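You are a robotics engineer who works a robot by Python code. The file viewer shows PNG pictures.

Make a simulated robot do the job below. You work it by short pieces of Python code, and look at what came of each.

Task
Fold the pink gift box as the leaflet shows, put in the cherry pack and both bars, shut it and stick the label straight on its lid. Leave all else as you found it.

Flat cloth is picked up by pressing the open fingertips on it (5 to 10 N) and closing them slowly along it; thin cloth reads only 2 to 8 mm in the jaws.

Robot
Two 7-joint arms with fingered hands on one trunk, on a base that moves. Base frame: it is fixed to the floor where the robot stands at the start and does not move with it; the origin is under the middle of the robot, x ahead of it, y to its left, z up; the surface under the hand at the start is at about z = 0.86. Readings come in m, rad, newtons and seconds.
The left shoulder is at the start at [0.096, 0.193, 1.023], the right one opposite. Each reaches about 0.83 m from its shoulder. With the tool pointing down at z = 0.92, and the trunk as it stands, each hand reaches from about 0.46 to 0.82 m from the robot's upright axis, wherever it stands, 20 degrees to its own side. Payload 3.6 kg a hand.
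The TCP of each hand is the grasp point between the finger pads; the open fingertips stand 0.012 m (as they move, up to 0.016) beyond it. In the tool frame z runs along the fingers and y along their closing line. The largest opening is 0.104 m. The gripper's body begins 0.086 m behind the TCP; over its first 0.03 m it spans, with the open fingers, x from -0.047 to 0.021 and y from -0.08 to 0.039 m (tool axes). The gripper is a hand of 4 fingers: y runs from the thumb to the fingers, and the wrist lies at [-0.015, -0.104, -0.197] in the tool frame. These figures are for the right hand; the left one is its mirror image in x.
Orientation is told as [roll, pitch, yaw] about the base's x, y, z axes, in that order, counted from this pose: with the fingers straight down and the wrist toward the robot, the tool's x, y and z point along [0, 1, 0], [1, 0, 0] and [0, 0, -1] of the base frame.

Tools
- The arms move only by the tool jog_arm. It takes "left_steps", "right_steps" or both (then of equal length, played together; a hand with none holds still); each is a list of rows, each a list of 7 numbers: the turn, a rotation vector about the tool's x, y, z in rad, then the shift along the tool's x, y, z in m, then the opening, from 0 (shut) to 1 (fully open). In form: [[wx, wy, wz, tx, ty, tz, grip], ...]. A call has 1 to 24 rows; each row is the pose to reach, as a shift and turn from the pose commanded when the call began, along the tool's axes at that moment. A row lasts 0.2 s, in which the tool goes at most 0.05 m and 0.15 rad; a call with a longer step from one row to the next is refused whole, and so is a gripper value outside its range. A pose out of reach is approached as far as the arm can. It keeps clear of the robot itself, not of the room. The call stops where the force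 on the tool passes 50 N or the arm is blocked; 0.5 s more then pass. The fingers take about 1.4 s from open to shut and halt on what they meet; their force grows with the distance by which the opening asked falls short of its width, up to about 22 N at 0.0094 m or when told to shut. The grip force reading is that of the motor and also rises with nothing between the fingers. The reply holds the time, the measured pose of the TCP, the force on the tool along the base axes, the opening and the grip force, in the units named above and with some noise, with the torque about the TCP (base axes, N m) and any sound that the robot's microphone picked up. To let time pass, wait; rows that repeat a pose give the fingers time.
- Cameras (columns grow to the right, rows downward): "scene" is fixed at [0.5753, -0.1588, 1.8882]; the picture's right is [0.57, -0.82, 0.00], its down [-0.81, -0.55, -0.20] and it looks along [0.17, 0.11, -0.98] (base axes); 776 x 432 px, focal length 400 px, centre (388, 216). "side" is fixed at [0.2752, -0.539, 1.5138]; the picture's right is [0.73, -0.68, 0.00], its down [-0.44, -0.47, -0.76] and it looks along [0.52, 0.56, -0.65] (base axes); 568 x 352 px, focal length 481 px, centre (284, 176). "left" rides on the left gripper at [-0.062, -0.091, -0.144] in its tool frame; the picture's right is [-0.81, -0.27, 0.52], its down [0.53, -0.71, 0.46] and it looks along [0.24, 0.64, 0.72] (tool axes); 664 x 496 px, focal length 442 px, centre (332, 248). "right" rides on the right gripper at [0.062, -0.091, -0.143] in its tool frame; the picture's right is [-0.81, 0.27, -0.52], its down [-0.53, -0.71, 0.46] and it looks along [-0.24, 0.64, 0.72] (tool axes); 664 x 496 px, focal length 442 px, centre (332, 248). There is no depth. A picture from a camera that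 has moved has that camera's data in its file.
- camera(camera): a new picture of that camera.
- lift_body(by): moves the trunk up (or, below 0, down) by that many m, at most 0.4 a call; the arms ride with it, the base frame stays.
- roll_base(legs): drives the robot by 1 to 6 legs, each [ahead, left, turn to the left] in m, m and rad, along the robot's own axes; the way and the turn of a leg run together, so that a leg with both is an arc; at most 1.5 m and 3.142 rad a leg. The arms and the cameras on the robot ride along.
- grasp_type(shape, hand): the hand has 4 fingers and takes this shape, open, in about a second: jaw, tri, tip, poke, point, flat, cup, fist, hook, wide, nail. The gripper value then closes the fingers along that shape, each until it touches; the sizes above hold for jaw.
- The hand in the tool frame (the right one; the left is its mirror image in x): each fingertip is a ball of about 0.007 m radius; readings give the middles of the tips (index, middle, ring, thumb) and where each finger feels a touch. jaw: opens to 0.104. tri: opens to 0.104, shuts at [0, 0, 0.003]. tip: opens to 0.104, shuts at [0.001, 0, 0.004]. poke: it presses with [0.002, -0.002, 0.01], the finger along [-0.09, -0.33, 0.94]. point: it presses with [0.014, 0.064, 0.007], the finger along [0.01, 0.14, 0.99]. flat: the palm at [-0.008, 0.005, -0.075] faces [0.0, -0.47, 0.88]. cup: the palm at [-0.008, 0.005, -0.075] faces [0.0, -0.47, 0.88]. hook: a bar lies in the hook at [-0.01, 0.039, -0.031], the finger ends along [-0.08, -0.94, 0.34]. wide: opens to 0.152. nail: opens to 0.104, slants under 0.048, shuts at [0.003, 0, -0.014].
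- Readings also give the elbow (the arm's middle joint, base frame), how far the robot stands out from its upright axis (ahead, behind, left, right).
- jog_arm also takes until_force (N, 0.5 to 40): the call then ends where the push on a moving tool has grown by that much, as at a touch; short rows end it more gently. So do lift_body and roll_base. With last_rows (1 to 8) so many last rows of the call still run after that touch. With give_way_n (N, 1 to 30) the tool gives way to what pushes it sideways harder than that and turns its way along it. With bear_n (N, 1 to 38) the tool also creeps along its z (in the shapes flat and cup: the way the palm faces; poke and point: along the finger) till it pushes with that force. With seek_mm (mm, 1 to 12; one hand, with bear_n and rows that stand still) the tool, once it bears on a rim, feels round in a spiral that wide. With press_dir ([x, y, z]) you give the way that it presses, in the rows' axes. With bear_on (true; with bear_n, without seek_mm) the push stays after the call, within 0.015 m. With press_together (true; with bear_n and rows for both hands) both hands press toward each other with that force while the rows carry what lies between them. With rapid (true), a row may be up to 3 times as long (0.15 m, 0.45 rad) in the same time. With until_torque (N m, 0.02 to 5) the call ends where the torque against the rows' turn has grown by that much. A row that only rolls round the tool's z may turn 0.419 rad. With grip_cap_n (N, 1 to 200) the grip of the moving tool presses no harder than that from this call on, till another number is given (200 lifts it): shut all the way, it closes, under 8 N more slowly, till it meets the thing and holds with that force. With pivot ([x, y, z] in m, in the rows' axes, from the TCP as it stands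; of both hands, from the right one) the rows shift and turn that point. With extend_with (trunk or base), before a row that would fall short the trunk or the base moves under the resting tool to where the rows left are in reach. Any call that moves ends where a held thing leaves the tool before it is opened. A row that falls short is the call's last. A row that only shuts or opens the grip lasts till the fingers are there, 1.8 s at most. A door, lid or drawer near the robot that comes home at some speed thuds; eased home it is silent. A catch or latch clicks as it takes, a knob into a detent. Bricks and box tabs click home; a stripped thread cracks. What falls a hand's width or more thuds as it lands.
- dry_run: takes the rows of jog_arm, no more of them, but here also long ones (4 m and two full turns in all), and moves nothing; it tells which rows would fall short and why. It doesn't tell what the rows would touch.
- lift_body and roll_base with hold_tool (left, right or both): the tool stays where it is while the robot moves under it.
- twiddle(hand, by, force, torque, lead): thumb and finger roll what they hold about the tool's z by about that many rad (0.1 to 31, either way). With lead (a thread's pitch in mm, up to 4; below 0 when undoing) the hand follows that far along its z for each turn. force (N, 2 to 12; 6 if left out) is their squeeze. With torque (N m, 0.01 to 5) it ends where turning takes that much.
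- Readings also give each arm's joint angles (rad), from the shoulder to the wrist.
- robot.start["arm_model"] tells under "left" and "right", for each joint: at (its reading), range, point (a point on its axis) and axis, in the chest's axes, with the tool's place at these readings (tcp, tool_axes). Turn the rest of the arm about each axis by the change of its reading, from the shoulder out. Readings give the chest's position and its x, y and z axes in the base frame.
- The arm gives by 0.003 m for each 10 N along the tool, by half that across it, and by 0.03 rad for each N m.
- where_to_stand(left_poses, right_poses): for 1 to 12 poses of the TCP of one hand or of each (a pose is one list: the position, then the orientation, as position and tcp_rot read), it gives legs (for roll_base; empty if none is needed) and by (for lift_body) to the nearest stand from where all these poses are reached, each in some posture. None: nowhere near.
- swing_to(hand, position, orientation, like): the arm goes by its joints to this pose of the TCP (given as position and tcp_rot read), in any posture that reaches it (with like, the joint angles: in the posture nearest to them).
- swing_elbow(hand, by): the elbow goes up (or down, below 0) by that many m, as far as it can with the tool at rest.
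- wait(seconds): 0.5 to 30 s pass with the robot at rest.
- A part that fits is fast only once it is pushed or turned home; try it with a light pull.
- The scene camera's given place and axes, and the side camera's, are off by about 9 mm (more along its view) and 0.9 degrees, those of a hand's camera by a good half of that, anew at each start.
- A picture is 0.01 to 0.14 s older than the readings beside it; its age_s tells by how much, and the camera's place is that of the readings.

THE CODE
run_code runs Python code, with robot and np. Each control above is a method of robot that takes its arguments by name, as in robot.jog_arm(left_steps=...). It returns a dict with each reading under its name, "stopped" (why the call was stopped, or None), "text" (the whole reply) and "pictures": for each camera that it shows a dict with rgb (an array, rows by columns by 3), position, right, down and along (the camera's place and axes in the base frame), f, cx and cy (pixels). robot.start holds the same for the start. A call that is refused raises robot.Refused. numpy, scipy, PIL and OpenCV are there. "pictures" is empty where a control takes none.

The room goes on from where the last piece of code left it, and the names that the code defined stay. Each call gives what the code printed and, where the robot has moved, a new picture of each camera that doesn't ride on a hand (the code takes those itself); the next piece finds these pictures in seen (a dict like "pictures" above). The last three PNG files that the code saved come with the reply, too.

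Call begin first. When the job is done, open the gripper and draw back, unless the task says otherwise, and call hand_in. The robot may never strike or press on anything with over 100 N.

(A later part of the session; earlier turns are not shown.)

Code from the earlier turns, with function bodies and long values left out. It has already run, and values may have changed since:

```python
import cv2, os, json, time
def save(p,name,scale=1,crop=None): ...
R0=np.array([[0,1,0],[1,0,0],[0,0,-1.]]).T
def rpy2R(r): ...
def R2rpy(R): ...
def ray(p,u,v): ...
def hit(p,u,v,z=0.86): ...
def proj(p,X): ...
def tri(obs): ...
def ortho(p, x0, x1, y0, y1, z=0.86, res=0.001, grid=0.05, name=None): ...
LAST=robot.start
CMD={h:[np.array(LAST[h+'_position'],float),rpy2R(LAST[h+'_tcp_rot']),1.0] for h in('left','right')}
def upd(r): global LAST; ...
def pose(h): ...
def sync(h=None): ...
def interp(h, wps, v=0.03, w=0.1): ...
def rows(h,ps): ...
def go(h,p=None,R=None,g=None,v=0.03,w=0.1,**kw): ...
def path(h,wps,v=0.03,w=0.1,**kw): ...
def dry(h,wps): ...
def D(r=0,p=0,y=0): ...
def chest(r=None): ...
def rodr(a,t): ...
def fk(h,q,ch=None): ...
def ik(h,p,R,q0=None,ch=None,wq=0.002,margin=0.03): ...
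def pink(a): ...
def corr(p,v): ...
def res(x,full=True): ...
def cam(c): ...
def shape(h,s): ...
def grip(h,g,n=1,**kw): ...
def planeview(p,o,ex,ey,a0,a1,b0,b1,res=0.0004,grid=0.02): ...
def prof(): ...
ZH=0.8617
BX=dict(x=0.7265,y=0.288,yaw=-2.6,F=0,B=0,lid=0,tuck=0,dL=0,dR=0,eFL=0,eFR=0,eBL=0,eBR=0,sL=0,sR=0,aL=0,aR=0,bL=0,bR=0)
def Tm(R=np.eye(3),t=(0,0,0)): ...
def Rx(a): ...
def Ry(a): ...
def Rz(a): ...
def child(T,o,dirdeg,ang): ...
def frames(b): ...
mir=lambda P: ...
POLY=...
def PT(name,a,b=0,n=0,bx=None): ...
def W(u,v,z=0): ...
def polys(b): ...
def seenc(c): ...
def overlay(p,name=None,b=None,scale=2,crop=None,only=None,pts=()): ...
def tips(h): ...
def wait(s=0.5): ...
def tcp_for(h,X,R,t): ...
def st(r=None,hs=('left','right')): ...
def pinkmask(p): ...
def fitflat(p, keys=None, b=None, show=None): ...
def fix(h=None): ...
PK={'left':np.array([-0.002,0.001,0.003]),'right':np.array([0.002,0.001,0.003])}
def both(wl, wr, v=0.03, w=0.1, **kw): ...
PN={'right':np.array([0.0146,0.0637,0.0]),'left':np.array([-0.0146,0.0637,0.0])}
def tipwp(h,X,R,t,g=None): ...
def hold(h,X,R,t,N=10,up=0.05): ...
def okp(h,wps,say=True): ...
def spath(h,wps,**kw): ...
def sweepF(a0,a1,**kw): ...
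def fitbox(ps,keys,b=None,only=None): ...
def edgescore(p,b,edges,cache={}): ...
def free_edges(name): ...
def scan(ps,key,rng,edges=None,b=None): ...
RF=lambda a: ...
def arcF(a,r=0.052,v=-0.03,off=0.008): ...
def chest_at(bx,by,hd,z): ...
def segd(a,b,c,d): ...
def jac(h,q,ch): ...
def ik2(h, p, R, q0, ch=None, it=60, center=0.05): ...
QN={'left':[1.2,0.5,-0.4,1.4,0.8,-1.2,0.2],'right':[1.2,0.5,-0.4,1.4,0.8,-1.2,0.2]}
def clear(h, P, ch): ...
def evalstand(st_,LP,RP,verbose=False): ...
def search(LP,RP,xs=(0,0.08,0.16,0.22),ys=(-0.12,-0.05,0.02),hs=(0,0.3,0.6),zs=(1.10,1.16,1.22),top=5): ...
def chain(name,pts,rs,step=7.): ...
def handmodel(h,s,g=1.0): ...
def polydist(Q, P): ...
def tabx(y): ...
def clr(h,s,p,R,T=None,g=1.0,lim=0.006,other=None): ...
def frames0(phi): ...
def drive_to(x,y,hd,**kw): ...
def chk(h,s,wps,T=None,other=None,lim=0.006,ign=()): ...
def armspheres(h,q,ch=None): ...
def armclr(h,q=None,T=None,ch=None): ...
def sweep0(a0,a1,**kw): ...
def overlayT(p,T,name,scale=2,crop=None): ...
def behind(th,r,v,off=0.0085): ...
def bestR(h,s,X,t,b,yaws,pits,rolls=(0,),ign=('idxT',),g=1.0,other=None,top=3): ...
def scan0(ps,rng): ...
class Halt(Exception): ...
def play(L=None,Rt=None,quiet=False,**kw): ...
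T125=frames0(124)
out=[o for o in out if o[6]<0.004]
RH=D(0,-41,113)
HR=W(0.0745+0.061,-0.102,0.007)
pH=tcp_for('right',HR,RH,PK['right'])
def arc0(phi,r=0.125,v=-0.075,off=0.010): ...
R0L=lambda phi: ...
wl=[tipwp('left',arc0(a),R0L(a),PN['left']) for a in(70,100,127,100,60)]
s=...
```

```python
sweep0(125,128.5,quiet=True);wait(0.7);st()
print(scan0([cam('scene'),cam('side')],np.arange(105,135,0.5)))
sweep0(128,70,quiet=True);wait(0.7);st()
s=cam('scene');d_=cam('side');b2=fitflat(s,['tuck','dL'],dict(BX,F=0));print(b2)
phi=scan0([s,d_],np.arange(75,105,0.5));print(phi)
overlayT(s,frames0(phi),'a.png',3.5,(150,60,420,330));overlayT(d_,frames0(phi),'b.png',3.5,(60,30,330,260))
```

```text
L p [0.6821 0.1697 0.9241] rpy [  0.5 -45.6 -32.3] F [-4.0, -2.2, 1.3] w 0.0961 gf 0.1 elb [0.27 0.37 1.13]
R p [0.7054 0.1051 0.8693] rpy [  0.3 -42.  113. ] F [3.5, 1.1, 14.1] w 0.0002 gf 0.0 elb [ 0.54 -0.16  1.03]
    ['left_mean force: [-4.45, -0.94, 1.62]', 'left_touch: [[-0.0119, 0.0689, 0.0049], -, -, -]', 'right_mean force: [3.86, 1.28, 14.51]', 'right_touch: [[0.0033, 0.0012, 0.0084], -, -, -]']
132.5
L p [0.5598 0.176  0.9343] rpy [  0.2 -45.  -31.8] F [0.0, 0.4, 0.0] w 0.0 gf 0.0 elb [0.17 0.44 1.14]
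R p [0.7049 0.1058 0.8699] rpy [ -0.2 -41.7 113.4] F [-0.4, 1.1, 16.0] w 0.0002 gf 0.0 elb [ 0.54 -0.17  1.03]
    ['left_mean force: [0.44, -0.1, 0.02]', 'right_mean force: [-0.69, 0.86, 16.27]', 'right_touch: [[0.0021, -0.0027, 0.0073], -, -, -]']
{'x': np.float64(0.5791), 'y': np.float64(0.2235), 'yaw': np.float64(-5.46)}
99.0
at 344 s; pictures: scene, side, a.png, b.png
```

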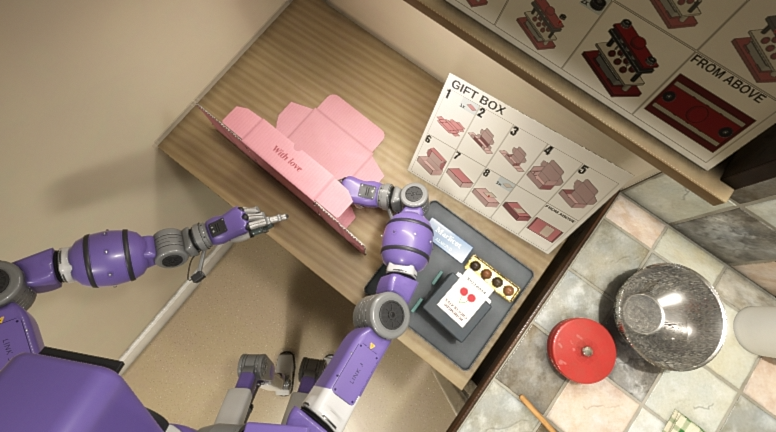

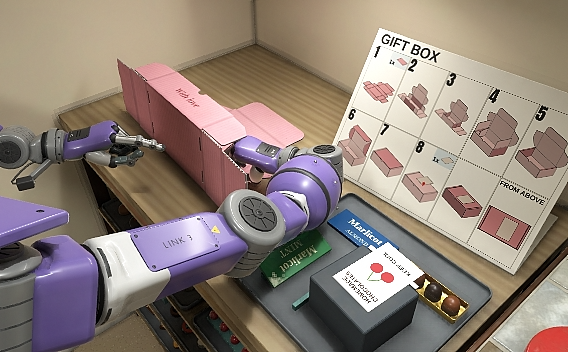

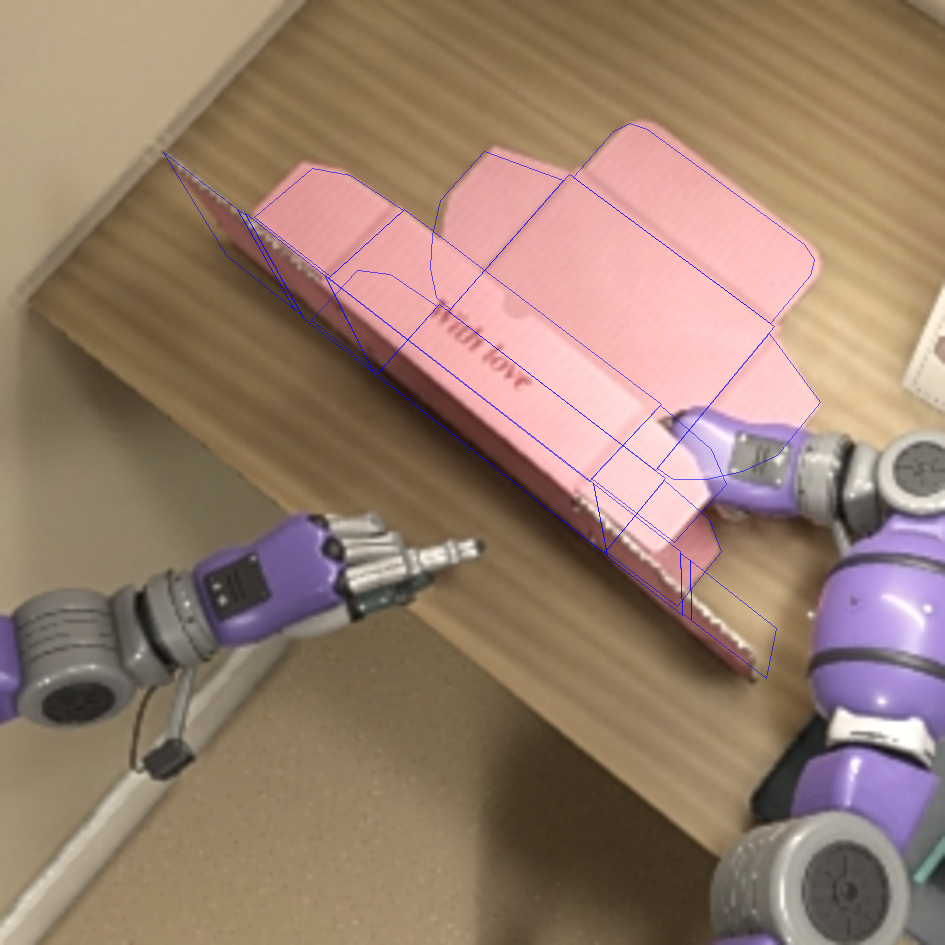

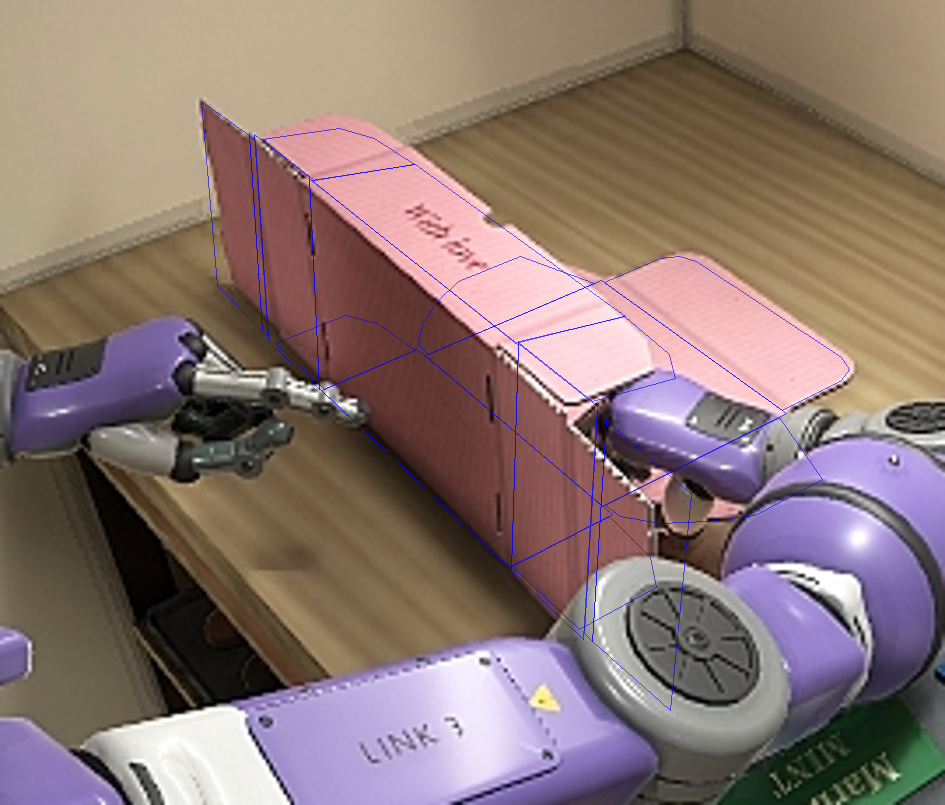

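```python
from scipy.optimize import minimize
_frames=frames
def frames(b):
    if b.get('flip'):
        Tf=_frames(dict(b,B=0));Tb=_frames(b);M=Tf['B']@np.linalg.inv(Tb['B']);return {k:M@v for k,v in Tb.items()}
    return _frames(b)
_IC={}
def grads(p,sg):
    k=(id(p['rgb']),sg)
    if k not in _IC:
        if len(_IC)>24: _IC.clear()
        I=p['rgb'].astype(np.float32);I=np.dstack([I.mean(-1)*0.6,(I[...,2]-I[...,1])*2.5,(I[...,0]-I[...,1])*2.0]);I=cv2.GaussianBlur(I,(0,0),sg)
        _IC[k]=(p['rgb'],np.dstack([cv2.Sobel(I,cv2.CV_32F,1,0)/8,cv2.Sobel(I,cv2.CV_32F,0,1)/8]))
    return _IC[k][1]
def epoints(panels):
    out={}
    for n in panels:
        Q=[];Dr=[]
        for _,A,B in (free_edges(n) if n!='floor' else [('floor',POLY[n][i],POLY[n][(i+1)%4]) for i in range(4)]):
            A,B=np.array(A,float),np.array(B,float);L=np.linalg.norm(B-A);t=(np.arange(int(L/0.005))+0.5)/int(L/0.005)
            Q+=list(A+(B-A)*t[:,None]);Dr+=[(B-A)/L]*len(t)
        out[n]=(np.array(Q),np.array(Dr))
    return out
def visible(p,X,T):
    o=p['position'];vis=np.ones(len(X),bool)
    for k,P in POLY.items():
        M=T[k];a=(o-M[:3,3])@M[:3,:3];Bq=(X-M[:3,3])@M[:3,:3];den=a[2]-Bq[:,2];t=a[2]/np.where(abs(den)<1e-9,1e-9,den);H=a+(Bq-a)*t[:,None]
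        P=np.array(P,float);d=np.roll(P,-1,0)-P;cr=(d[:,0]*(H[:,None,1]-P[:,1])-d[:,1]*(H[:,None,0]-P[:,0]))/np.linalg.norm(d,axis=1)
        vis&=~(((cr>0.002).all(1)|(cr<-0.002).all(1))&(t>0)&(t<1)&(np.abs(Bq[:,2])>0.002))
    return vis
def fitbox(ps,keys,panels,b=None,sigs=(3,1.5,0.8)):
    b=dict(b or BX);E=epoints(panels);sc=np.array([1000 if k in'xy' else 1 for k in keys],float)
    def pts(bb):
        T=frames(bb);return np.concatenate([E[n][0]@T[n][:3,:2].T+T[n][:3,3] for n in E]),np.concatenate([E[n][1]@T[n][:3,:2].T for n in E]),T
    for sg in sigs:
        X,Dr,T=pts(b);vs=[visible(p,X,T)&((X-p['position'])@p['along']>0.03) for p in ps];G=[grads(p,sg) for p in ps]
        def f(x):
            X,Dr,_=pts(dict(b,**dict(zip(keys,x/sc))));tot=0
            for p,v,g in zip(ps,vs,G):
                if not v.any(): continue
                uv=proj(p,X[v]);d=proj(p,X[v]+0.002*Dr[v])-uv;d/=np.linalg.norm(d,axis=1,keepdims=True)+1e-9;uv=(uv-0.5).astype(np.float32)
                gx=cv2.remap(g[...,:3].copy() if False else np.ascontiguousarray(g[...,:3]),uv[None,:,0],uv[None,:,1],cv2.INTER_LINEAR)[0];gy=cv2.remap(np.ascontiguousarray(g[...,3:]),uv[None,:,0],uv[None,:,1],cv2.INTER_LINEAR)[0]
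                tot-=np.sqrt(np.linalg.norm(-gx*d[:,1:]+gy*d[:,:1],axis=1)+0.5).sum()
            return tot
        x=np.array([b[k] for k in keys])*sc;stp=np.array([sg*(1 if k in'xy' else 0.4 if k=='yaw' else 1.5) for k in keys])
        x=minimize(f,x,method='Nelder-Mead',options=dict(initial_simplex=np.r_[[x],x+np.diag(stp)],xatol=0.1,fatol=0.1,maxfev=120*len(keys))).x
        b.update({k:round(float(v),4 if k in'xy' else 1) for k,v in zip(keys,x/sc)})
    return {k:b[k] for k in keys}
BX.update(b2);BX.update(flip=True,B=93)
t0=time.time();BX.update(fitbox([s,d_],['x','y','yaw','B','F','sR','sL'],['tuck','dL','dR','F','eFL','eFR','bL','bR','sL','sR','floor']));print(BX,time.time()-t0)
overlay(s,'a.png',scale=3.5,crop=(150,60,420,330));overlay(d_,'b.png',scale=3.5,crop=(60,30,330,260));
```

```text
{'x': 0.5805, 'y': 0.2205, 'yaw': -5.1, 'F': 86.9, 'B': 93.5, 'lid': 0, 'tuck': 0, 'dL': 0, 'dR': 0, 'eFL': 0, 'eFR': 0, 'eBL': 0, 'eBR': 0, 'sL': -1.2, 'sR': -2.5, 'aL': 0, 'aR': 0, 'bL': 0, 'bR': 0, 'flip': True} 4.513367176055908
at 344 s; pictures: a.png, b.png
```

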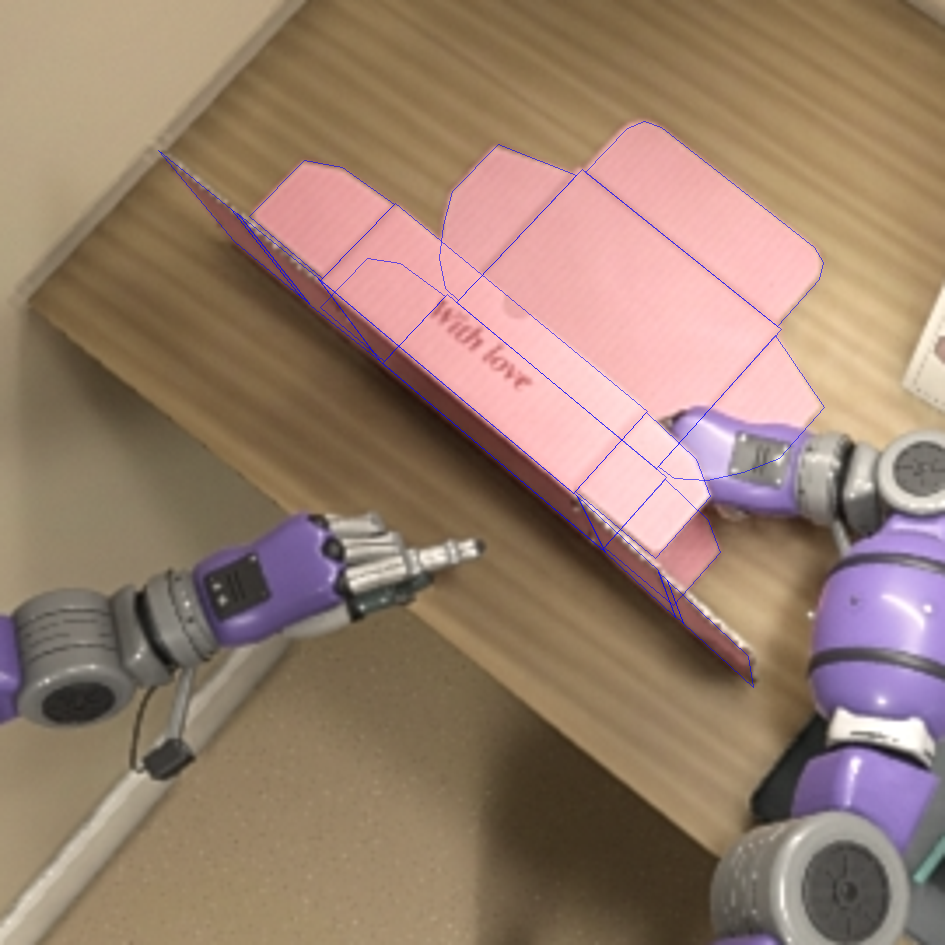

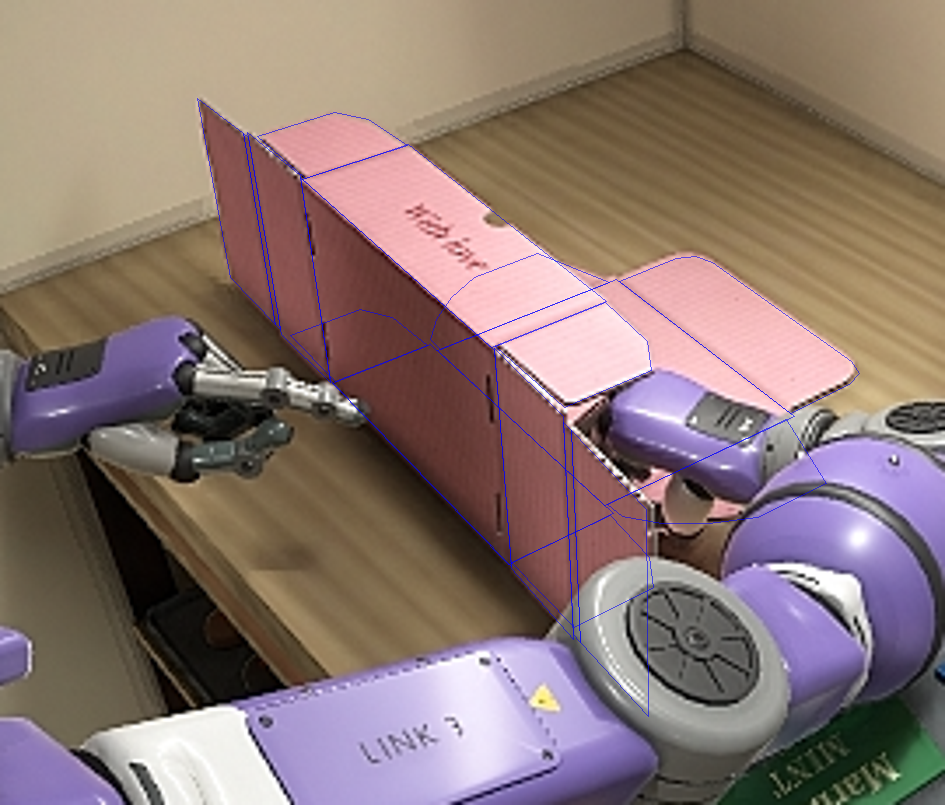

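```python
BX.update(sL=0,sR=0)
p,R=CMD['right'][:2]
wr=[(p+[0.005,0,0.02],R),(p+[0.04,-0.03,0.07],D(0,-35,105)),(p+[0.05,-0.10,0.16],D(0,-30,90)),([0.70,-0.14,1.12],D(0,-25,55))]
print(chk('right','poke',wr,ign=('idx',)))
spath('right',wr);fix()
def swingcheck(h,q1):
    q0=np.array(LAST[h+'_joint angles']);P=np.array([fk(h,q0+(q1-q0)*t)[0] for t in np.linspace(0,1,9)]);return P
def swing(h,p,R,like=None,do=True):
    q,err,mg,P=ik2(h,np.array(p,float),R,QN[h] if like is None else like);Pp=swingcheck(h,q)
    print('q',q.round(2),'err %.3f mg %.2f'%(err,mg),'elbow',P[3].round(2),'tcp box',Pp.min(0).round(2),Pp.max(0).round(2))
    if do:
        r=upd(robot.swing_to(hand=h,position=[float(x) for x in p],orientation=[float(x) for x in R2rpy(R)],like=[float(x) for x in q]));s_=r['stopped'];fix(h);st(hs=[h]);print(s_,LAST[h+'_joint angles'])
spath('left',[([0.52,0.27,1.08],D(0,-35,-30))])
swing('left',[0.56,0.36,1.10],D(0,-15,0),do=False)
```

```text
{'dR:th2': 6, 'eBR:th': 2, 'eBR:th2': -1, 'table:th': 3, 'table:th2': 1}
R p [ 0.7    -0.1372  1.1209] rpy [ -0.1 -25.   54.9] F [-0.3, -0.1, -0.9] w 0.0002 gf 0.1 elb [ 0.38 -0.46  1.18]
L p [0.5206 0.2696 1.0795] rpy [  0.1 -34.8 -30.2] F [-0.5, -0.5, 0.3] w 0.0 gf 0.0 elb [0.09 0.42 1.3 ]
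q [ 1.72  0.61 -0.66  1.73  1.04 -1.41  0.26] err 0.000 mg 0.59 elbow [0.19 0.42 1.08] tcp box [0.52 0.24 1.08] [0.62 0.36 1.13]
at 350 s; pictures: scene, side
```

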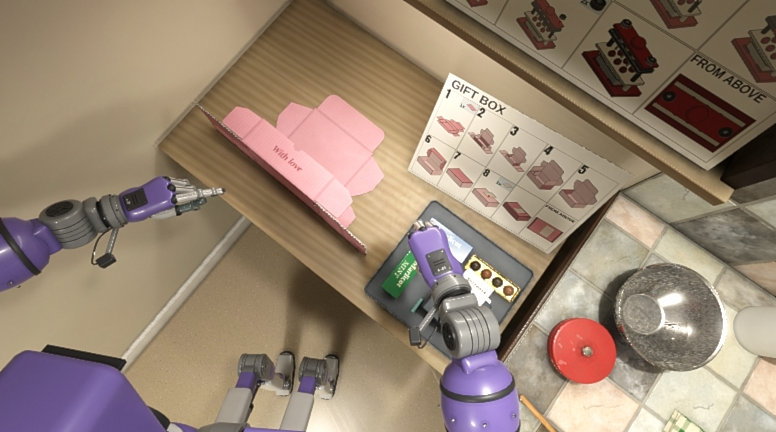

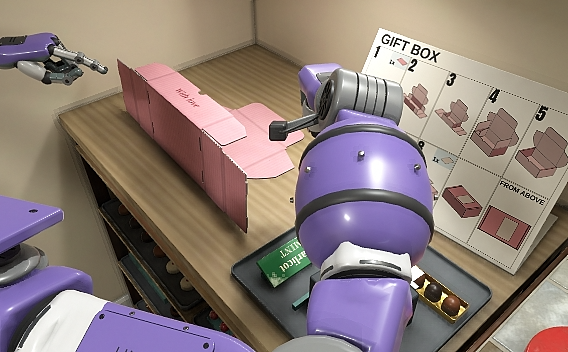

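```python
swing('left',[0.56,0.36,1.10],D(0,-15,0))
shape('left','jaw')
s=cam('scene');d_=cam('side');l=cam('left')
BX.update(fitbox([s,d_,l],['x','y','yaw','B','F'],['tuck','dL','dR','F','eFL','eFR','bL','bR','sL','sR','floor']));print(BX)
def tiparc(al,r=0.128,v=0.222):
    a=np.radians(BX['B']-al);return W(0.0745-r*np.cos(a),v,r*np.sin(a))
def Rtip(al): return D(0,np.interp(al,[0,20,90],[-14,-22,-75]),BX['yaw'])
wl=[(tiparc(0)+[-0.005,0,0.06],Rtip(0),0.35),(tiparc(0),Rtip(0),0.35)]
print(chk('left','jaw',wl))
print(okp('left',wl+[(tiparc(a),Rtip(a)) for a in(15,30,45,60,75,90)]))
q=LAST['left_joint angles']
for a in(0,15,30,45,60,75,90):
    q,e,mg,P=ik2('left',tiparc(a),Rtip(a),q);print(a,q.round(2),round(e,3),round(mg,2),P[3].round(2),P[5].round(2))
```

```text
q [ 1.72  0.61 -0.66  1.73  1.04 -1.41  0.26] err 0.000 mg 0.59 elbow [0.19 0.42 1.08] tcp box [0.52 0.24 1.08] [0.62 0.36 1.13]
L p [0.5603 0.3592 1.0991] rpy [  0.1 -15.2   0.2] F [0.6, 0.0, 0.2] w 0.0 gf 0.1 elb [0.17 0.43 1.11]
    ['left_mean force: [0.1, -0.21, 0.2]', 'right_mean force: [0.27, 0.01, -0.27]']
None [1.827, 0.696, -0.834, 1.733, 1.131, -1.297, 0.328]
{'x': 0.5789, 'y': 0.2211, 'yaw': -5.1, 'F': 86.3, 'B': 94.2, 'lid': 0, 'tuck': 0, 'dL': 0, 'dR': 0, 'eFL': 0, 'eFR': 0, 'eBL': 0, 'eBR': 0, 'sL': 0, 'sR': 0, 'aL': 0, 'aR': 0, 'bL': 0, 'bR': 0, 'flip': True}
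{'eFL:idxT': -8, 'eFL:midT': -1, 'eFL:mid2': 2, 'eFL:idx': -6, 'sL:thT': -6, 'aL:thT': -6, 'bL:thT': -2, 'sL:th2': -6, 'aL:th2': -7, 'bL:th2': -6, 'sL:th': -8, 'aL:th': -13, 'bL:th': -12, 'eFL:th': -1, 'bL:palm': 5, 'bL:flange': -37, 'eFL:cam': -8, 'sL:cam': -18, 'aL:cam': -8, 'bL:wrist': -25, 'bL:cam': 0, 'aL:flange': 2, 'table:thT': -8, 'aL:wrist': -6, 'table:th2': -8, 'sL:wrist': 0, 'table:idxT': -8, 'table:midT': -7, 'table:ringT': -7, 'table:mid2': -7, 'table:th': -9, 'table:idx': -3, 'table:ring2': -8, 'table:mid': 0, 'table:ring': 0}
DRY left hand would fall short: row 1, 2, 3, 4, 5 (row 1: the arm is stretched; short by 0.082 m and 0.035 rad; another posture of the arm reaches the last pose; with extend_with the robot looks for a place from which the rows are in reach)
False
0 [ 1.76 -0.12 -0.97  0.03  1.64 -0.62 -0.96] 0.139 -0.32 [0.34 0.25 1.07] [0.58 0.38 0.97]
15 [ 1.8  -0.11 -0.91  0.03  1.74 -0.6  -1.08] 0.119 -0.32 [0.34 0.26 1.08] [0.58 0.39 0.99]
30 [ 1.82 -0.07 -0.68  0.06  1.78 -0.57 -1.3 ] 0.079 -0.29 [0.33 0.27 1.09] [0.58 0.41 1.01]
45 [ 1.82 -0.02 -0.31  0.07  1.79 -0.6  -1.61] 0.029 -0.28 [0.32 0.3  1.1 ] [0.56 0.44 1.02]
60 [ 2.97 -0.4  -0.12  0.03  1.92 -2.01 -3.  ] 1.503 -0.32 [0.25 0.13 1.39] [0.47 0.13 1.59]
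75 [ 2.97 -0.4  -0.28  0.03  1.72 -2.01 -3.  ] 1.402 -0.32 [0.26 0.12 1.39] [0.47 0.12 1.59]
90 [ 2.97 -0.4  -0.3   0.03  1.67 -2.   -3.  ] 1.359 -0.32 [0.26 0.12 1.39] [0.47 0.12 1.59]
at 355 s; pictures: scene, side
```

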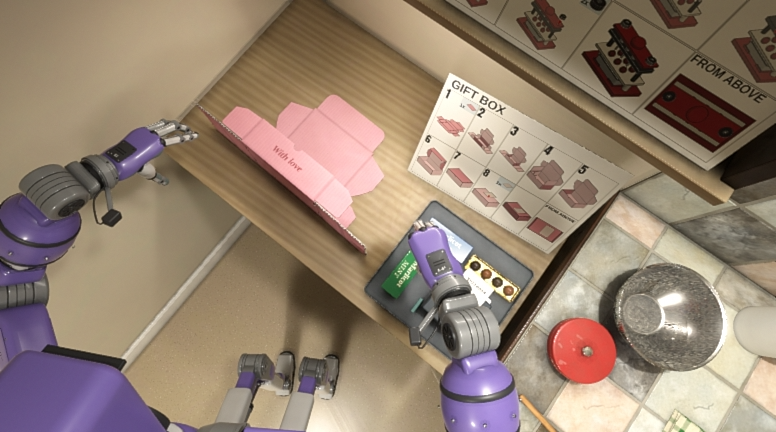

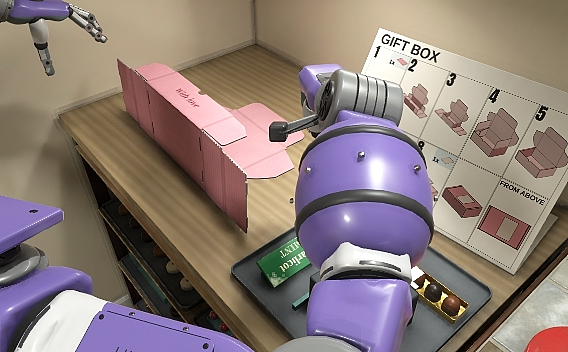

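```python
def W(u,v,z=0): return np.array([BX['x'],BX['y'],ZH])+Rz(BX['yaw'])@[u,v,z]
def Rtip(al): return D(0,np.interp(al,[0,20,90],[-18,-26,-75]),BX['yaw'])
wl=[(tiparc(0)+[-0.005,0,0.05],Rtip(0),0.35),(tiparc(0),Rtip(0),0.35)]
print(chk('left','jaw',wl))
print(okp('left',wl+[(tiparc(a),Rtip(a)) for a in(15,30,45,60,75,90)]))
q=LAST['left_joint angles']
for a in(0,15,30,45,60,75,90):
    q,e,mg,P=ik2('left',tiparc(a),Rtip(a),q);print(a,q.round(2),round(e,3),round(mg,2),P[3].round(2),P[5].round(2))
```

```text
{}
True
0 [ 1.79  0.38 -0.87  0.9   1.28 -0.92 -0.36] 0.0 0.55 [0.25 0.38 1.09] [0.52 0.46 1.14]
15 [ 1.65  0.55 -0.82  1.19  1.27 -0.83 -0.28] 0.0 0.84 [0.2  0.41 1.05] [0.48 0.47 1.13]
30 [ 1.46  0.68 -0.73  1.4   1.32 -0.66 -0.31] 0.0 1.05 [0.15 0.42 1.02] [0.42 0.47 1.09]
45 [ 1.23  0.74 -0.61  1.5   1.52 -0.45 -0.57] 0.0 1.01 [0.1  0.41 0.99] [0.38 0.48 1.03]
60 [ 0.95  0.57 -0.26  1.49  1.81 -0.5  -1.12] 0.0 0.97 [0.09 0.36 0.92] [0.35 0.48 0.97]
75 [ 0.84  0.27  0.1   1.36  1.93 -0.78 -1.56] 0.0 0.67 [0.12 0.29 0.88] [0.33 0.48 0.89]
90 [ 0.9   0.1   0.35  1.08  2.02 -1.08 -1.91] 0.0 0.5 [0.15 0.26 0.88] [0.33 0.48 0.82]
at 355 s; pictures: scene, side
```

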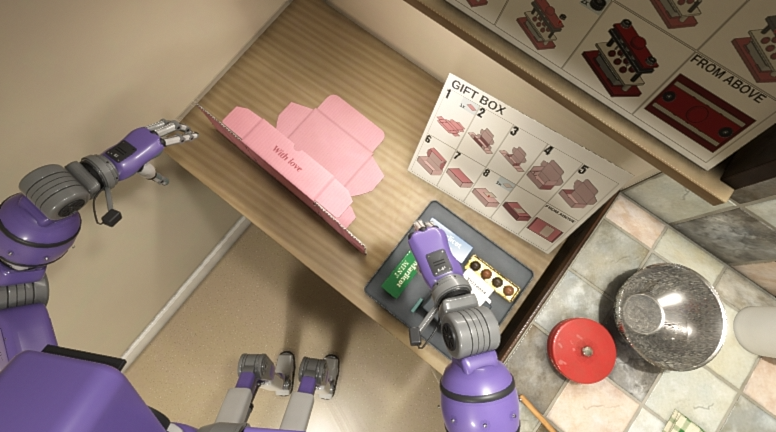

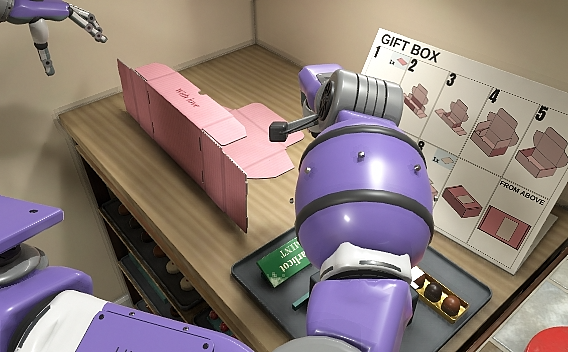

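```python
spath('left',wl)
grip('left',0,1,grip_cap_n=6)
def rr_(a): return 0.128-0.004*min(1,a/25)
path('left',[(tiparc(a,rr_(a)),Rtip(a)) for a in np.arange(2,41,2.5)])
s=cam('scene');d_=cam('side')
```

```text
L p [0.6816 0.4349 0.9889] rpy [  0.  -17.7  -5.3] F [-0.4, 0.6, 0.7] w 0.0389 gf 0.2 elb [0.25 0.38 1.08]
L p [0.6811 0.4347 0.989 ] rpy [  0.  -17.6  -5.3] F [1.1, -0.4, -0.1] w 0.0 gf 5.8 elb [0.25 0.38 1.08]
    ['left_mean force: [0.02, -0.09, 0.2]', 'left_touch: [[-0.0061, -0.0015, 0.0023], [0.0111, -0.0019, 0.0027], [0.0276, -0.0021, -0.001], [-0.0006, -0.0056, 0.0049]]', 'right_mean force: [0.18, 0.03, -0.01]']
L p [0.5998 0.4406 0.9635] rpy [  0.  -39.5  -5.2] F [-0.5, 0.0, 1.1] w 0.0 gf 6.4 elb [0.12 0.41 1.  ]
    ['left_touch: [[-0.0073, -0.002, 0.0038], [0.0117, -0.0021, 0.0042], [0.0269, -0.0031, 0.0], [-0.0006, -0.005, 0.0028]]']
at 362 s; pictures: scene, side
```

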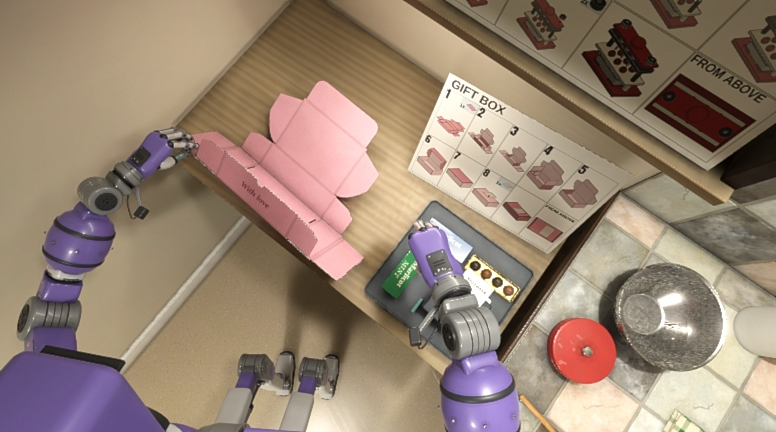

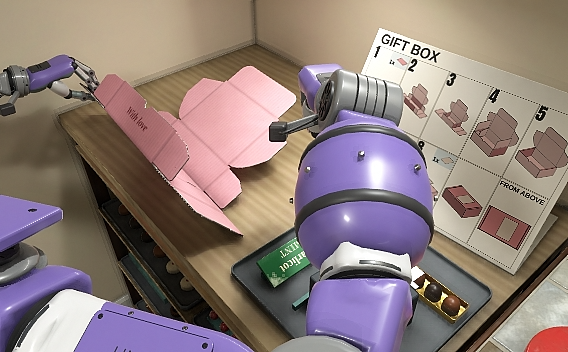

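```python
path('left',[(tiparc(a,0.124+0.012*max(0,(a-50)/35)),Rtip(a)) for a in np.arange(42.5,83,2.5)])
print(tips('left'),tabx(0.45))
s=cam('scene');d_=cam('side')
save(cam('left'),'a.png',1.5)
```

```text
L p [0.5415 0.447  0.889 ] rpy [  0.2 -69.6  -5.6] F [-0.2, -0.7, 0.5] w 0.0 gf 5.8 elb [0.1  0.29 0.88]
    ['left_touch: [[-0.0061, -0.002, 0.0046], [0.0112, -0.0019, 0.0052], [0.0269, -0.0036, 0.001], [-0.0005, -0.0056, 0.0018]]']
[[0.5459 0.4407 0.8908]
 [0.5475 0.4575 0.8901]
 [0.5458 0.474  0.8913]
 [0.541  0.4471 0.8783]] 0.5427000000000001
at 367 s; pictures: scene, side, a.png
```

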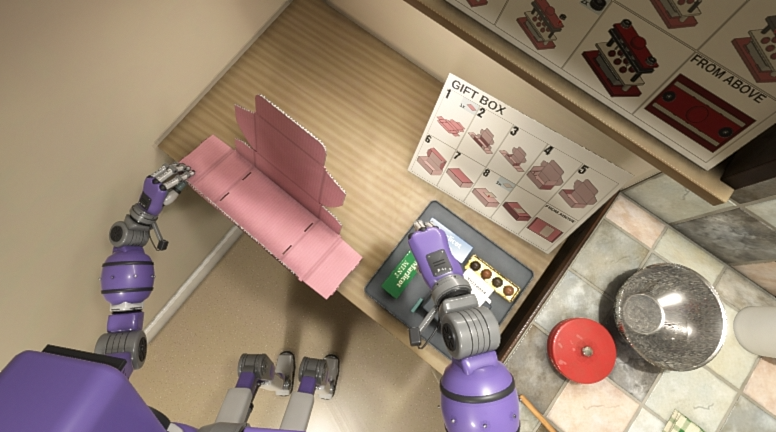

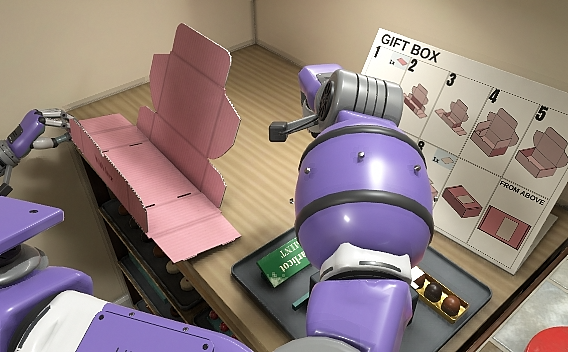

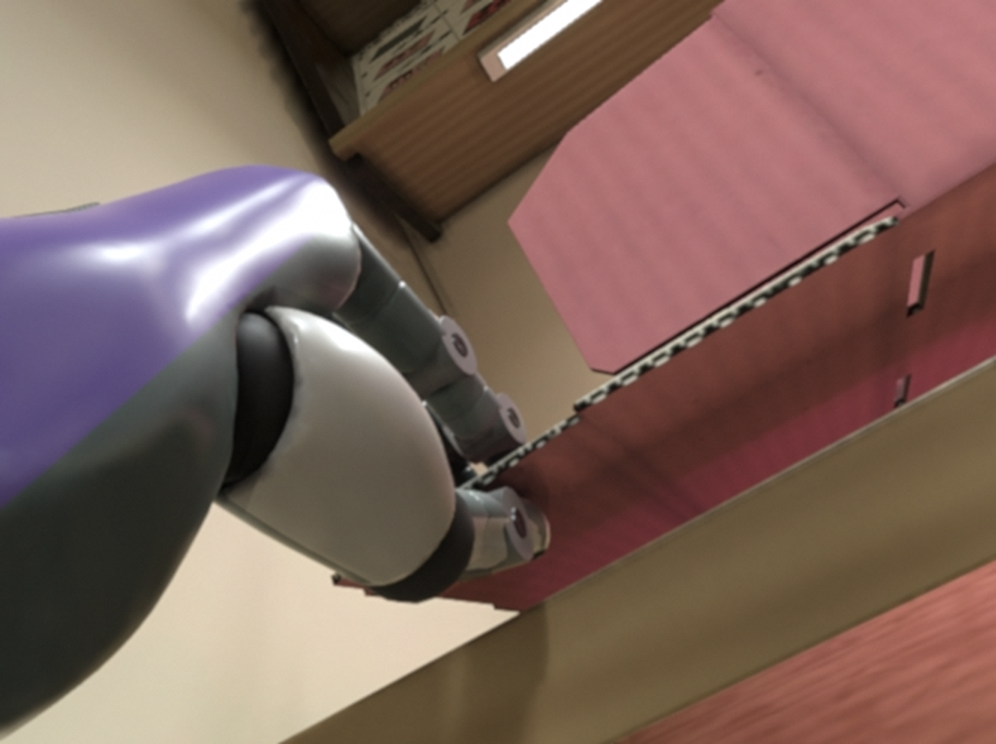

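```python
p=CMD['left'][0].copy()
path('left',[(p+[-0.016,0,-0.006],D(0,-73,-4)),(p+[-0.016,0,-0.0225],D(0,-76,-4))],v=0.004)
grip('left',0.25,3,quiet=True)
path('left',[(CMD['left'][0]+[-0.045,0,0],None)],v=0.015)
wait(0.5);s=cam('scene');d_=cam('side');l=cam('left')
BX.update(flip=False,x=0.568,y=0.222,yaw=-3.5)
ALL=['tuck','dL','dR','F','eFL','eFR','eBL','eBR','bL','bR','sL','sR','floor']
BX.update(fitbox([s,d_],['x','y','yaw'],['bL','bR','sL','sR','floor'],sigs=(5,2.5,1)))
BX.update(fitbox([s,d_],['B','F','lid'],ALL));print(BX)
overlay(s,'a.png',scale=3.5,crop=(150,60,420,330));overlay(d_,'b.png',scale=3.2,crop=(30,10,330,280));
```

```text
L p [0.5249 0.4489 0.868 ] rpy [ -0.8 -75.9  -3.4] F [0.6, 0.5, 0.4] w 0.0 gf 5.9 elb [0.11 0.28 0.87]
    ['left_touch: [[-0.0059, -0.0022, 0.0056], [0.0116, -0.0015, 0.0056], [0.0274, -0.003, 0.0025], [-0.0003, -0.0062, 0.0018]]']
L p [0.4808 0.4487 0.8668] rpy [ -1.  -75.6  -3.2] F [-0.2, 0.2, -0.3] w 0.0241 gf 0.1 elb [0.08 0.27 0.86]
{'x': 0.5627, 'y': 0.2253, 'yaw': -2.5, 'F': 90.8, 'B': 79.0, 'lid': 1.3, 'tuck': 0, 'dL': 0, 'dR': 0, 'eFL': 0, 'eFR': 0, 'eBL': 0, 'eBR': 0, 'sL': 0, 'sR': 0, 'aL': 0, 'aR': 0, 'bL': 0, 'bR': 0, 'flip': False}
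at 373 s; pictures: scene, side, a.png, b.png
```

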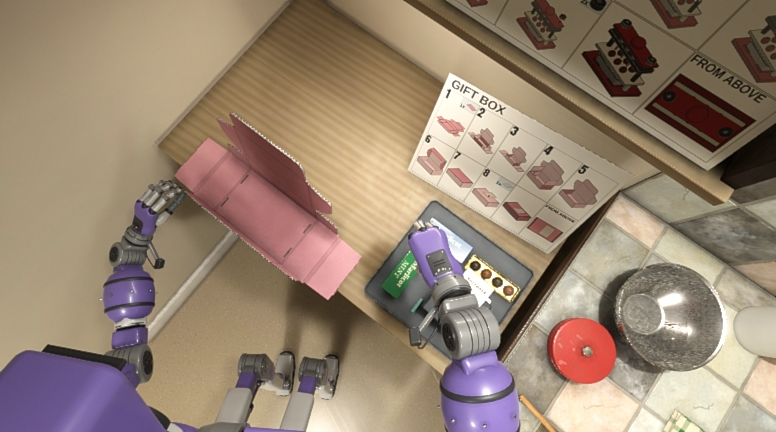

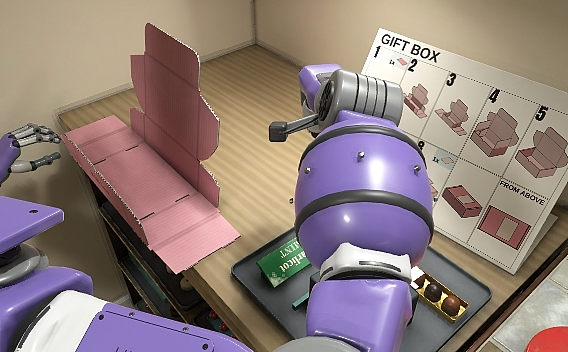

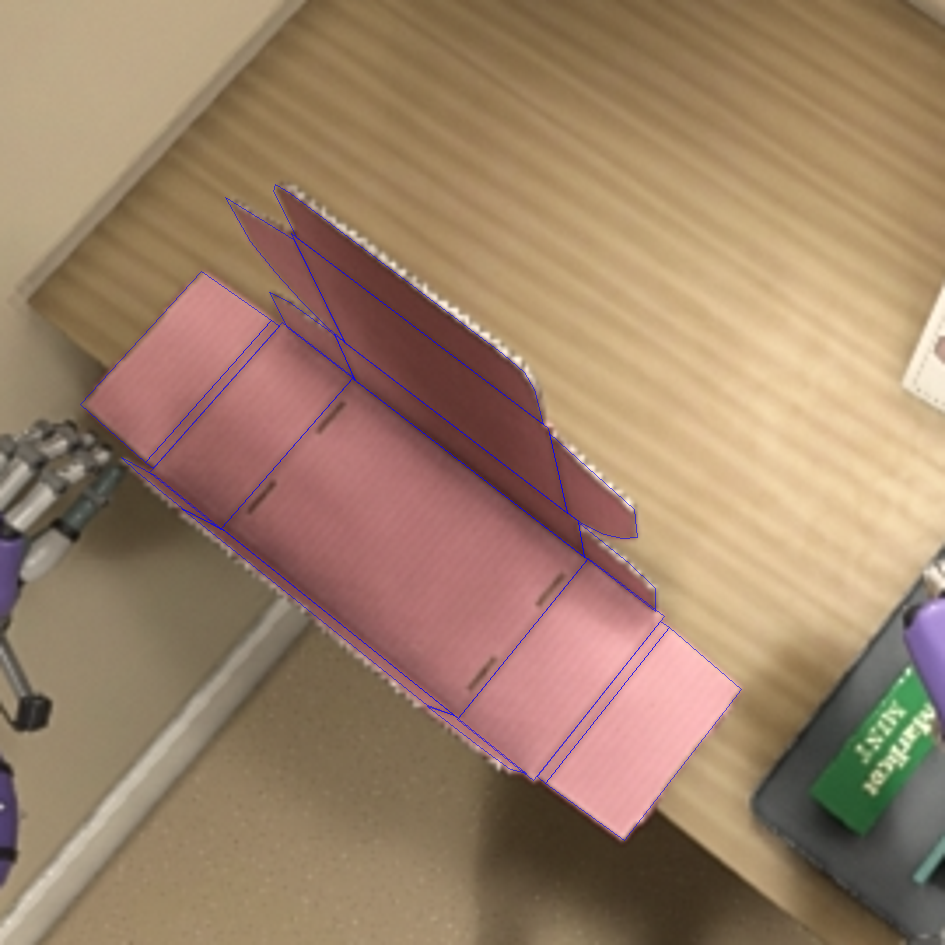

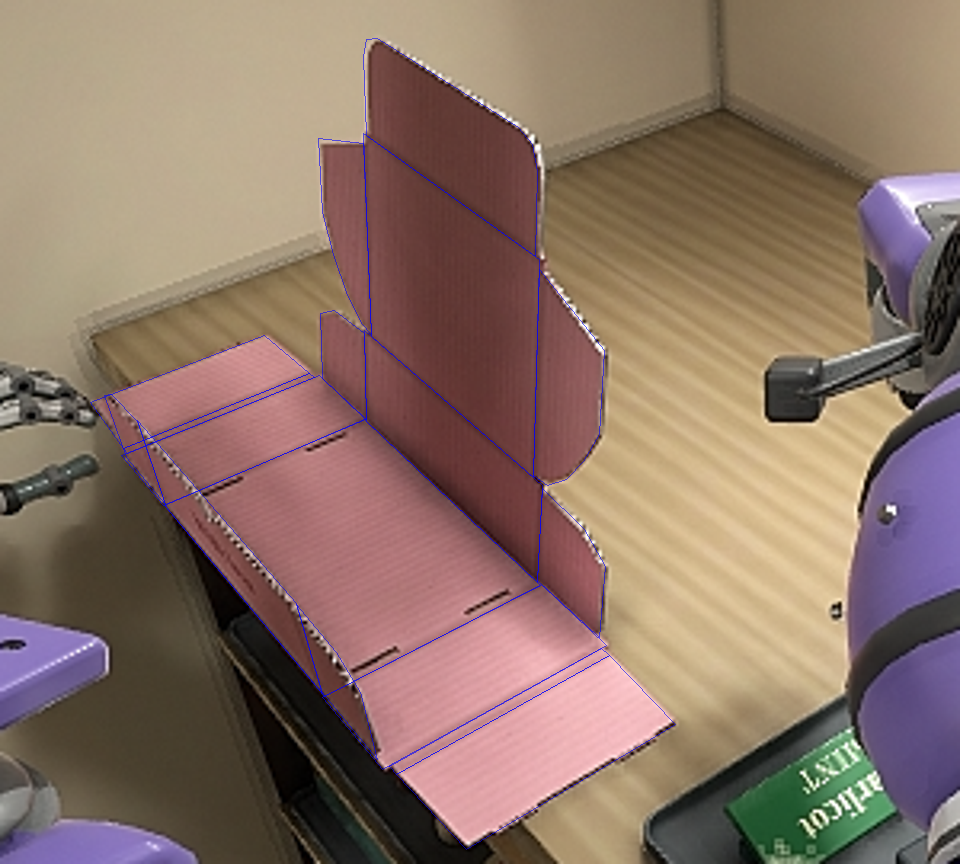

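```python
BX.update(F=89)
UP={'eBR':1,'eBL':-1,'eFL':1,'eFR':-1}
def earpt(e,ang,r=0.055,z=0.040,off=0.0095): return PT(e,r,UP[e]*z,-off,dict(BX,**{e:ang}))
def DL(lean,pit,yaw):
    # lean: roll about the hand's own heading
    return Rz(yaw)@Rx(lean)@Ry(pit)@R0
def rate(h,s,Xs,bs,t,R,ign,g=1.0,other=None,doik=True):
    w=20;wk=''
    for X,b in zip(Xs,bs):
        c={k:v for k,v in clr(h,s,tcp_for(h,X,R,t),R,b,g,0.02,other).items() if not any(k.startswith(i) or k.endswith(i) for i in ign)}
        if c and min(c.values())<w: w=min(c.values());wk=min(c,key=c.get)
    return w,wk
def ikrate(h,poses,T=None,ch=None):
    q=QN[h];mg=9;ac=('',999)
    for p,R,*_ in poses:
        q,err,m,P=ik2(h,p,R,q,ch,it=30);mg=min(mg,m if err<0.003 else -1);a=armclr(h,q,T,ch)
        if a[1]<ac[1]: ac=a
    return round(mg,2),ac
for e,h,sg in(('eFR','right',1),('eBR','right',1),('eFL','left',-1),('eBL','left',-1)):
    angs=(-12,20,50,90,128);Xs=[earpt(e,a) for a in angs];bs=[frames(dict(BX,**{e:max(a,0)})) for a in angs];out=[]
    for yaw in(-15,0,20,40,60,80):
        for pit in(-10,-22,-35):
            for lean in(-15,0,15,30):
                R=DL(sg*lean,pit,sg*yaw);w,wk=rate(h,'poke',Xs,bs,PK[h],R,(e+':idxT',e+':idx'));out.append((w,sg*lean,pit,sg*yaw,wk))
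    out.sort(reverse=True);print(e)
    for o in out[:6]: print('  ',o,ikrate(h,[tipwp(h,X,DL(*o[1:4]),PK[h]) for X in Xs]))
```

```text
eFR
   (11, -15, -35, 80, 'eFR:mid') (-1, ('disp', 58))
   (9, 0, -35, 60, 'eFR:th2') (-1, ('bR', 82))
   (8, 0, -35, 80, 'eFR:mid') (np.float64(0.0), ('disp', 42))
   (6, 15, -35, 60, 'eFR:mid') (-1, ('bR', 79))
   (6, -15, -22, 80, 'eFR:mid') (-1, ('disp', 58))
   (5, 0, -22, 60, 'eFR:mid') (-1, ('disp', 74))
eBR
   (8, 0, -35, 80, 'eBR:th2') (np.float64(0.42), ('disp', -30))
   (4, -15, -35, 80, 'eBR:th2') (np.float64(0.33), ('disp', -13))
   (3, 0, -35, 20, 'eBR:mid2') (np.float64(0.1), ('eFR', 54))
   (2, 15, -35, 60, 'eBR:th2') (np.float64(0.28), ('disp', -3))
   (2, 15, -35, 20, 'eBR:th2') (np.float64(0.09), ('bR', 58))
   (1, 30, -22, 0, 'eBR:th2') (np.float64(0.1), ('eFR', 54))
eFL
   (1, 15, -10, -80, 'WALL:wrist') (np.float64(0.33), ('eFL', 112))
   (0, 0, -10, -60, 'eFL:mid') (np.float64(0.39), ('eFL', 111))
   (-3, 15, -10, 15, 'eFL:th2') (np.float64(0.42), ('F', 119))
   (-3, 15, -10, -60, 'eFL:th2') (np.float64(0.57), ('eFL', 121))
   (-4, 15, -22, -60, 'WALL:wrist') (np.float64(0.53), ('eFL', 111))
   (-4, -15, -10, -40, 'WALL:wrist') (np.float64(0.44), ('eFL', 110))
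eBL
   (3, -15, -35, -20, 'eBL:mid2') (np.float64(0.34), ('eFL', 51))
   (2, 15, -35, -40, 'eBL:th2') (np.float64(0.06), ('eFL', 59))
   (2, 0, -35, -20, 'eBL:mid2') (np.float64(0.59), ('eFL', 53))
   (1, -30, -22, 0, 'eBL:th2') (np.float64(0.54), ('eFL', 54))
   (1, -30, -35, -20, 'eBL:th2') (-1, ('eFL', 55))
   (0, -15, -22, 15, 'eBL:mid2') (np.float64(0.68), ('eFL', 52))
at 373 s; pictures: none, as the robot has not moved
```

```python
def earplan(e,h,y0,y1,pit,lean,angs):
    return [tipwp(h,earpt(e,a),DL(lean,pit,np.interp(a,[0,128],[y0,y1])),PK[h]) for a in angs]
EP={}
for e,h,sg in(('eFR','right',1),('eBR','right',1),('eFL','left',-1),('eBL','left',-1)):
    angs=(-12,20,50,90,128);bs=[frames(dict(BX,**{e:max(a,0)})) for a in angs];out=[]
    for y0,y1 in([(0,60),(20,60),(20,80),(40,80),(0,80)] if e[1]=='F' else [(20,20),(40,20),(60,20),(80,40),(10,10),(0,0),(40,0)]):
        for pit in(-15,-25,-35,-42):
            for lean in(-12,0,12):
                w=20;wk=''
                for (p,R,_),b in zip(earplan(e,h,sg*y0,sg*y1,pit,sg*lean,angs),bs):
                    c={k:v for k,v in clr(h,'poke',p,R,b,1,0.02).items() if k not in(e+':idxT',e+':idx')}
                    if c and min(c.values())<w: w=min(c.values());wk=min(c,key=c.get)
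                out.append((w,sg*y0,sg*y1,pit,sg*lean,wk))
    out.sort(reverse=True);print(e,out[:5]);EP[e]=out[0][1:5]
```

```text
eFR [(19, 0, 80, -42, 12, 'eFR:mid'), (18, 0, 80, -42, 0, 'eFR:mid'), (17, 20, 80, -42, 0, 'eFR:mid'), (17, 0, 80, -35, 12, 'eFR:mid'), (16, 20, 80, -42, 12, 'eFR:mid')]
eBR [(11, 80, 40, -42, 12, 'eBR:th2'), (10, 80, 40, -35, 12, 'eBR:th2'), (9, 80, 40, -42, 0, 'eBR:th2'), (8, 80, 40, -35, 0, 'eBR:th2'), (7, 80, 40, -25, 12, 'eBR:mid')]
eFL [(14, 0, -80, -25, 0, 'eFL:mid'), (12, 0, -80, -15, -12, 'eFL:mid'), (11, 0, -80, -15, 0, 'eFL:mid'), (11, 0, -80, -35, 12, 'eFL:thT'), (11, -20, -80, -25, 0, 'WALL:wrist')]
eBL [(3, -20, -20, -35, -12, 'eBL:mid2'), (2, -20, -20, -35, 0, 'eBL:mid2'), (1, 0, 0, -25, -12, 'eBL:th2'), (1, -10, -10, -25, -12, 'eBL:th2'), (1, -20, -20, -25, -12, 'eBL:th2')]
at 373 s; pictures: none, as the robot has not moved
```

```python
EP={'eFR':(20,75,-35,0),'eBR':(70,35,-30,12),'eFL':(0,-75,-22,0),'eBL':(-20,-20,-33,-10)}
HLd=(W(0.012,0.05,0.007),D(0,-20,-30));HRd=(W(0.012,-0.05,0.007),D(0,-20,30))
LP=[tipwp('left',*HLd,PK['left'])]+earplan('eBL','left',*EP['eBL'],(-12,128))+earplan('eFL','left',*EP['eFL'],(-12,128))
RP=[tipwp('right',*HRd,PK['right'])]+earplan('eBR','right',*EP['eBR'],(-12,128))+earplan('eFR','right',*EP['eFR'],(-12,128))
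best=search(LP,RP,xs=(-0.06,0,0.06),ys=(-0.04,0.01),hs=(0,0.15,0.3),zs=(1.16,1.22,1.28));evalstand(best,LP,RP,True)
```

```text
0.18 (0, 0.01, 0.15, 1.22)
0.18 (0.06, -0.04, 0.15, 1.22)
0.18 (0.06, -0.04, 0, 1.22)
0.18 (0, -0.04, 0.15, 1.16)
0.18 (0, -0.04, 0, 1.16)
left [ 0.92  0.61 -0.43  1.49  1.15 -0.82 -0.51] err 0.000 margin 1.01 clear 0.090 [0.15 0.4  0.99]
left [ 1.25  0.46 -0.23  0.7   1.61 -0.81 -1.11] err 0.000 margin 0.35 clear 0.022 [0.24 0.37 1.04]
left [ 0.87  0.63 -0.31  1.46  1.33 -0.63 -0.48] err 0.000 margin 1.03 clear 0.091 [0.14 0.4  0.99]
left [ 0.39  0.86 -0.04  1.99  0.64 -0.77  0.27] err 0.000 margin 0.52 clear 0.094 [0.02 0.44 1.01]
left [ 1.38  0.59 -0.63  0.76  1.87 -1.52 -1.57] err 0.000 margin 0.41 clear 0.024 [0.24 0.4  1.08]
right [ 1.    0.11 -0.83  1.56  0.01 -0.99  0.58] err 0.000 margin 0.51 clear 0.084 [ 0.28 -0.16  0.96]
right [ 1.38  0.34 -0.76  0.74  1.93 -0.98 -1.18] err 0.000 margin 0.39 clear 0.044 [ 0.36 -0.22  1.06]
right [ 0.97  0.31 -0.72  1.66  0.3  -0.72  0.53] err 0.000 margin 0.71 clear 0.080 [ 0.27 -0.22  0.96]
right [ 0.42  0.31 -0.71  2.23 -0.5  -0.98  0.72] err 0.000 margin 0.29 clear 0.086 [ 0.12 -0.25  0.91]
right [ 1.85  0.57 -2.05  1.54  0.99  0.26  0.41] err 0.000 margin 0.52 clear 0.081 [ 0.38 -0.27  1.16]
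at 373 s; pictures: none, as the robot has not moved
```

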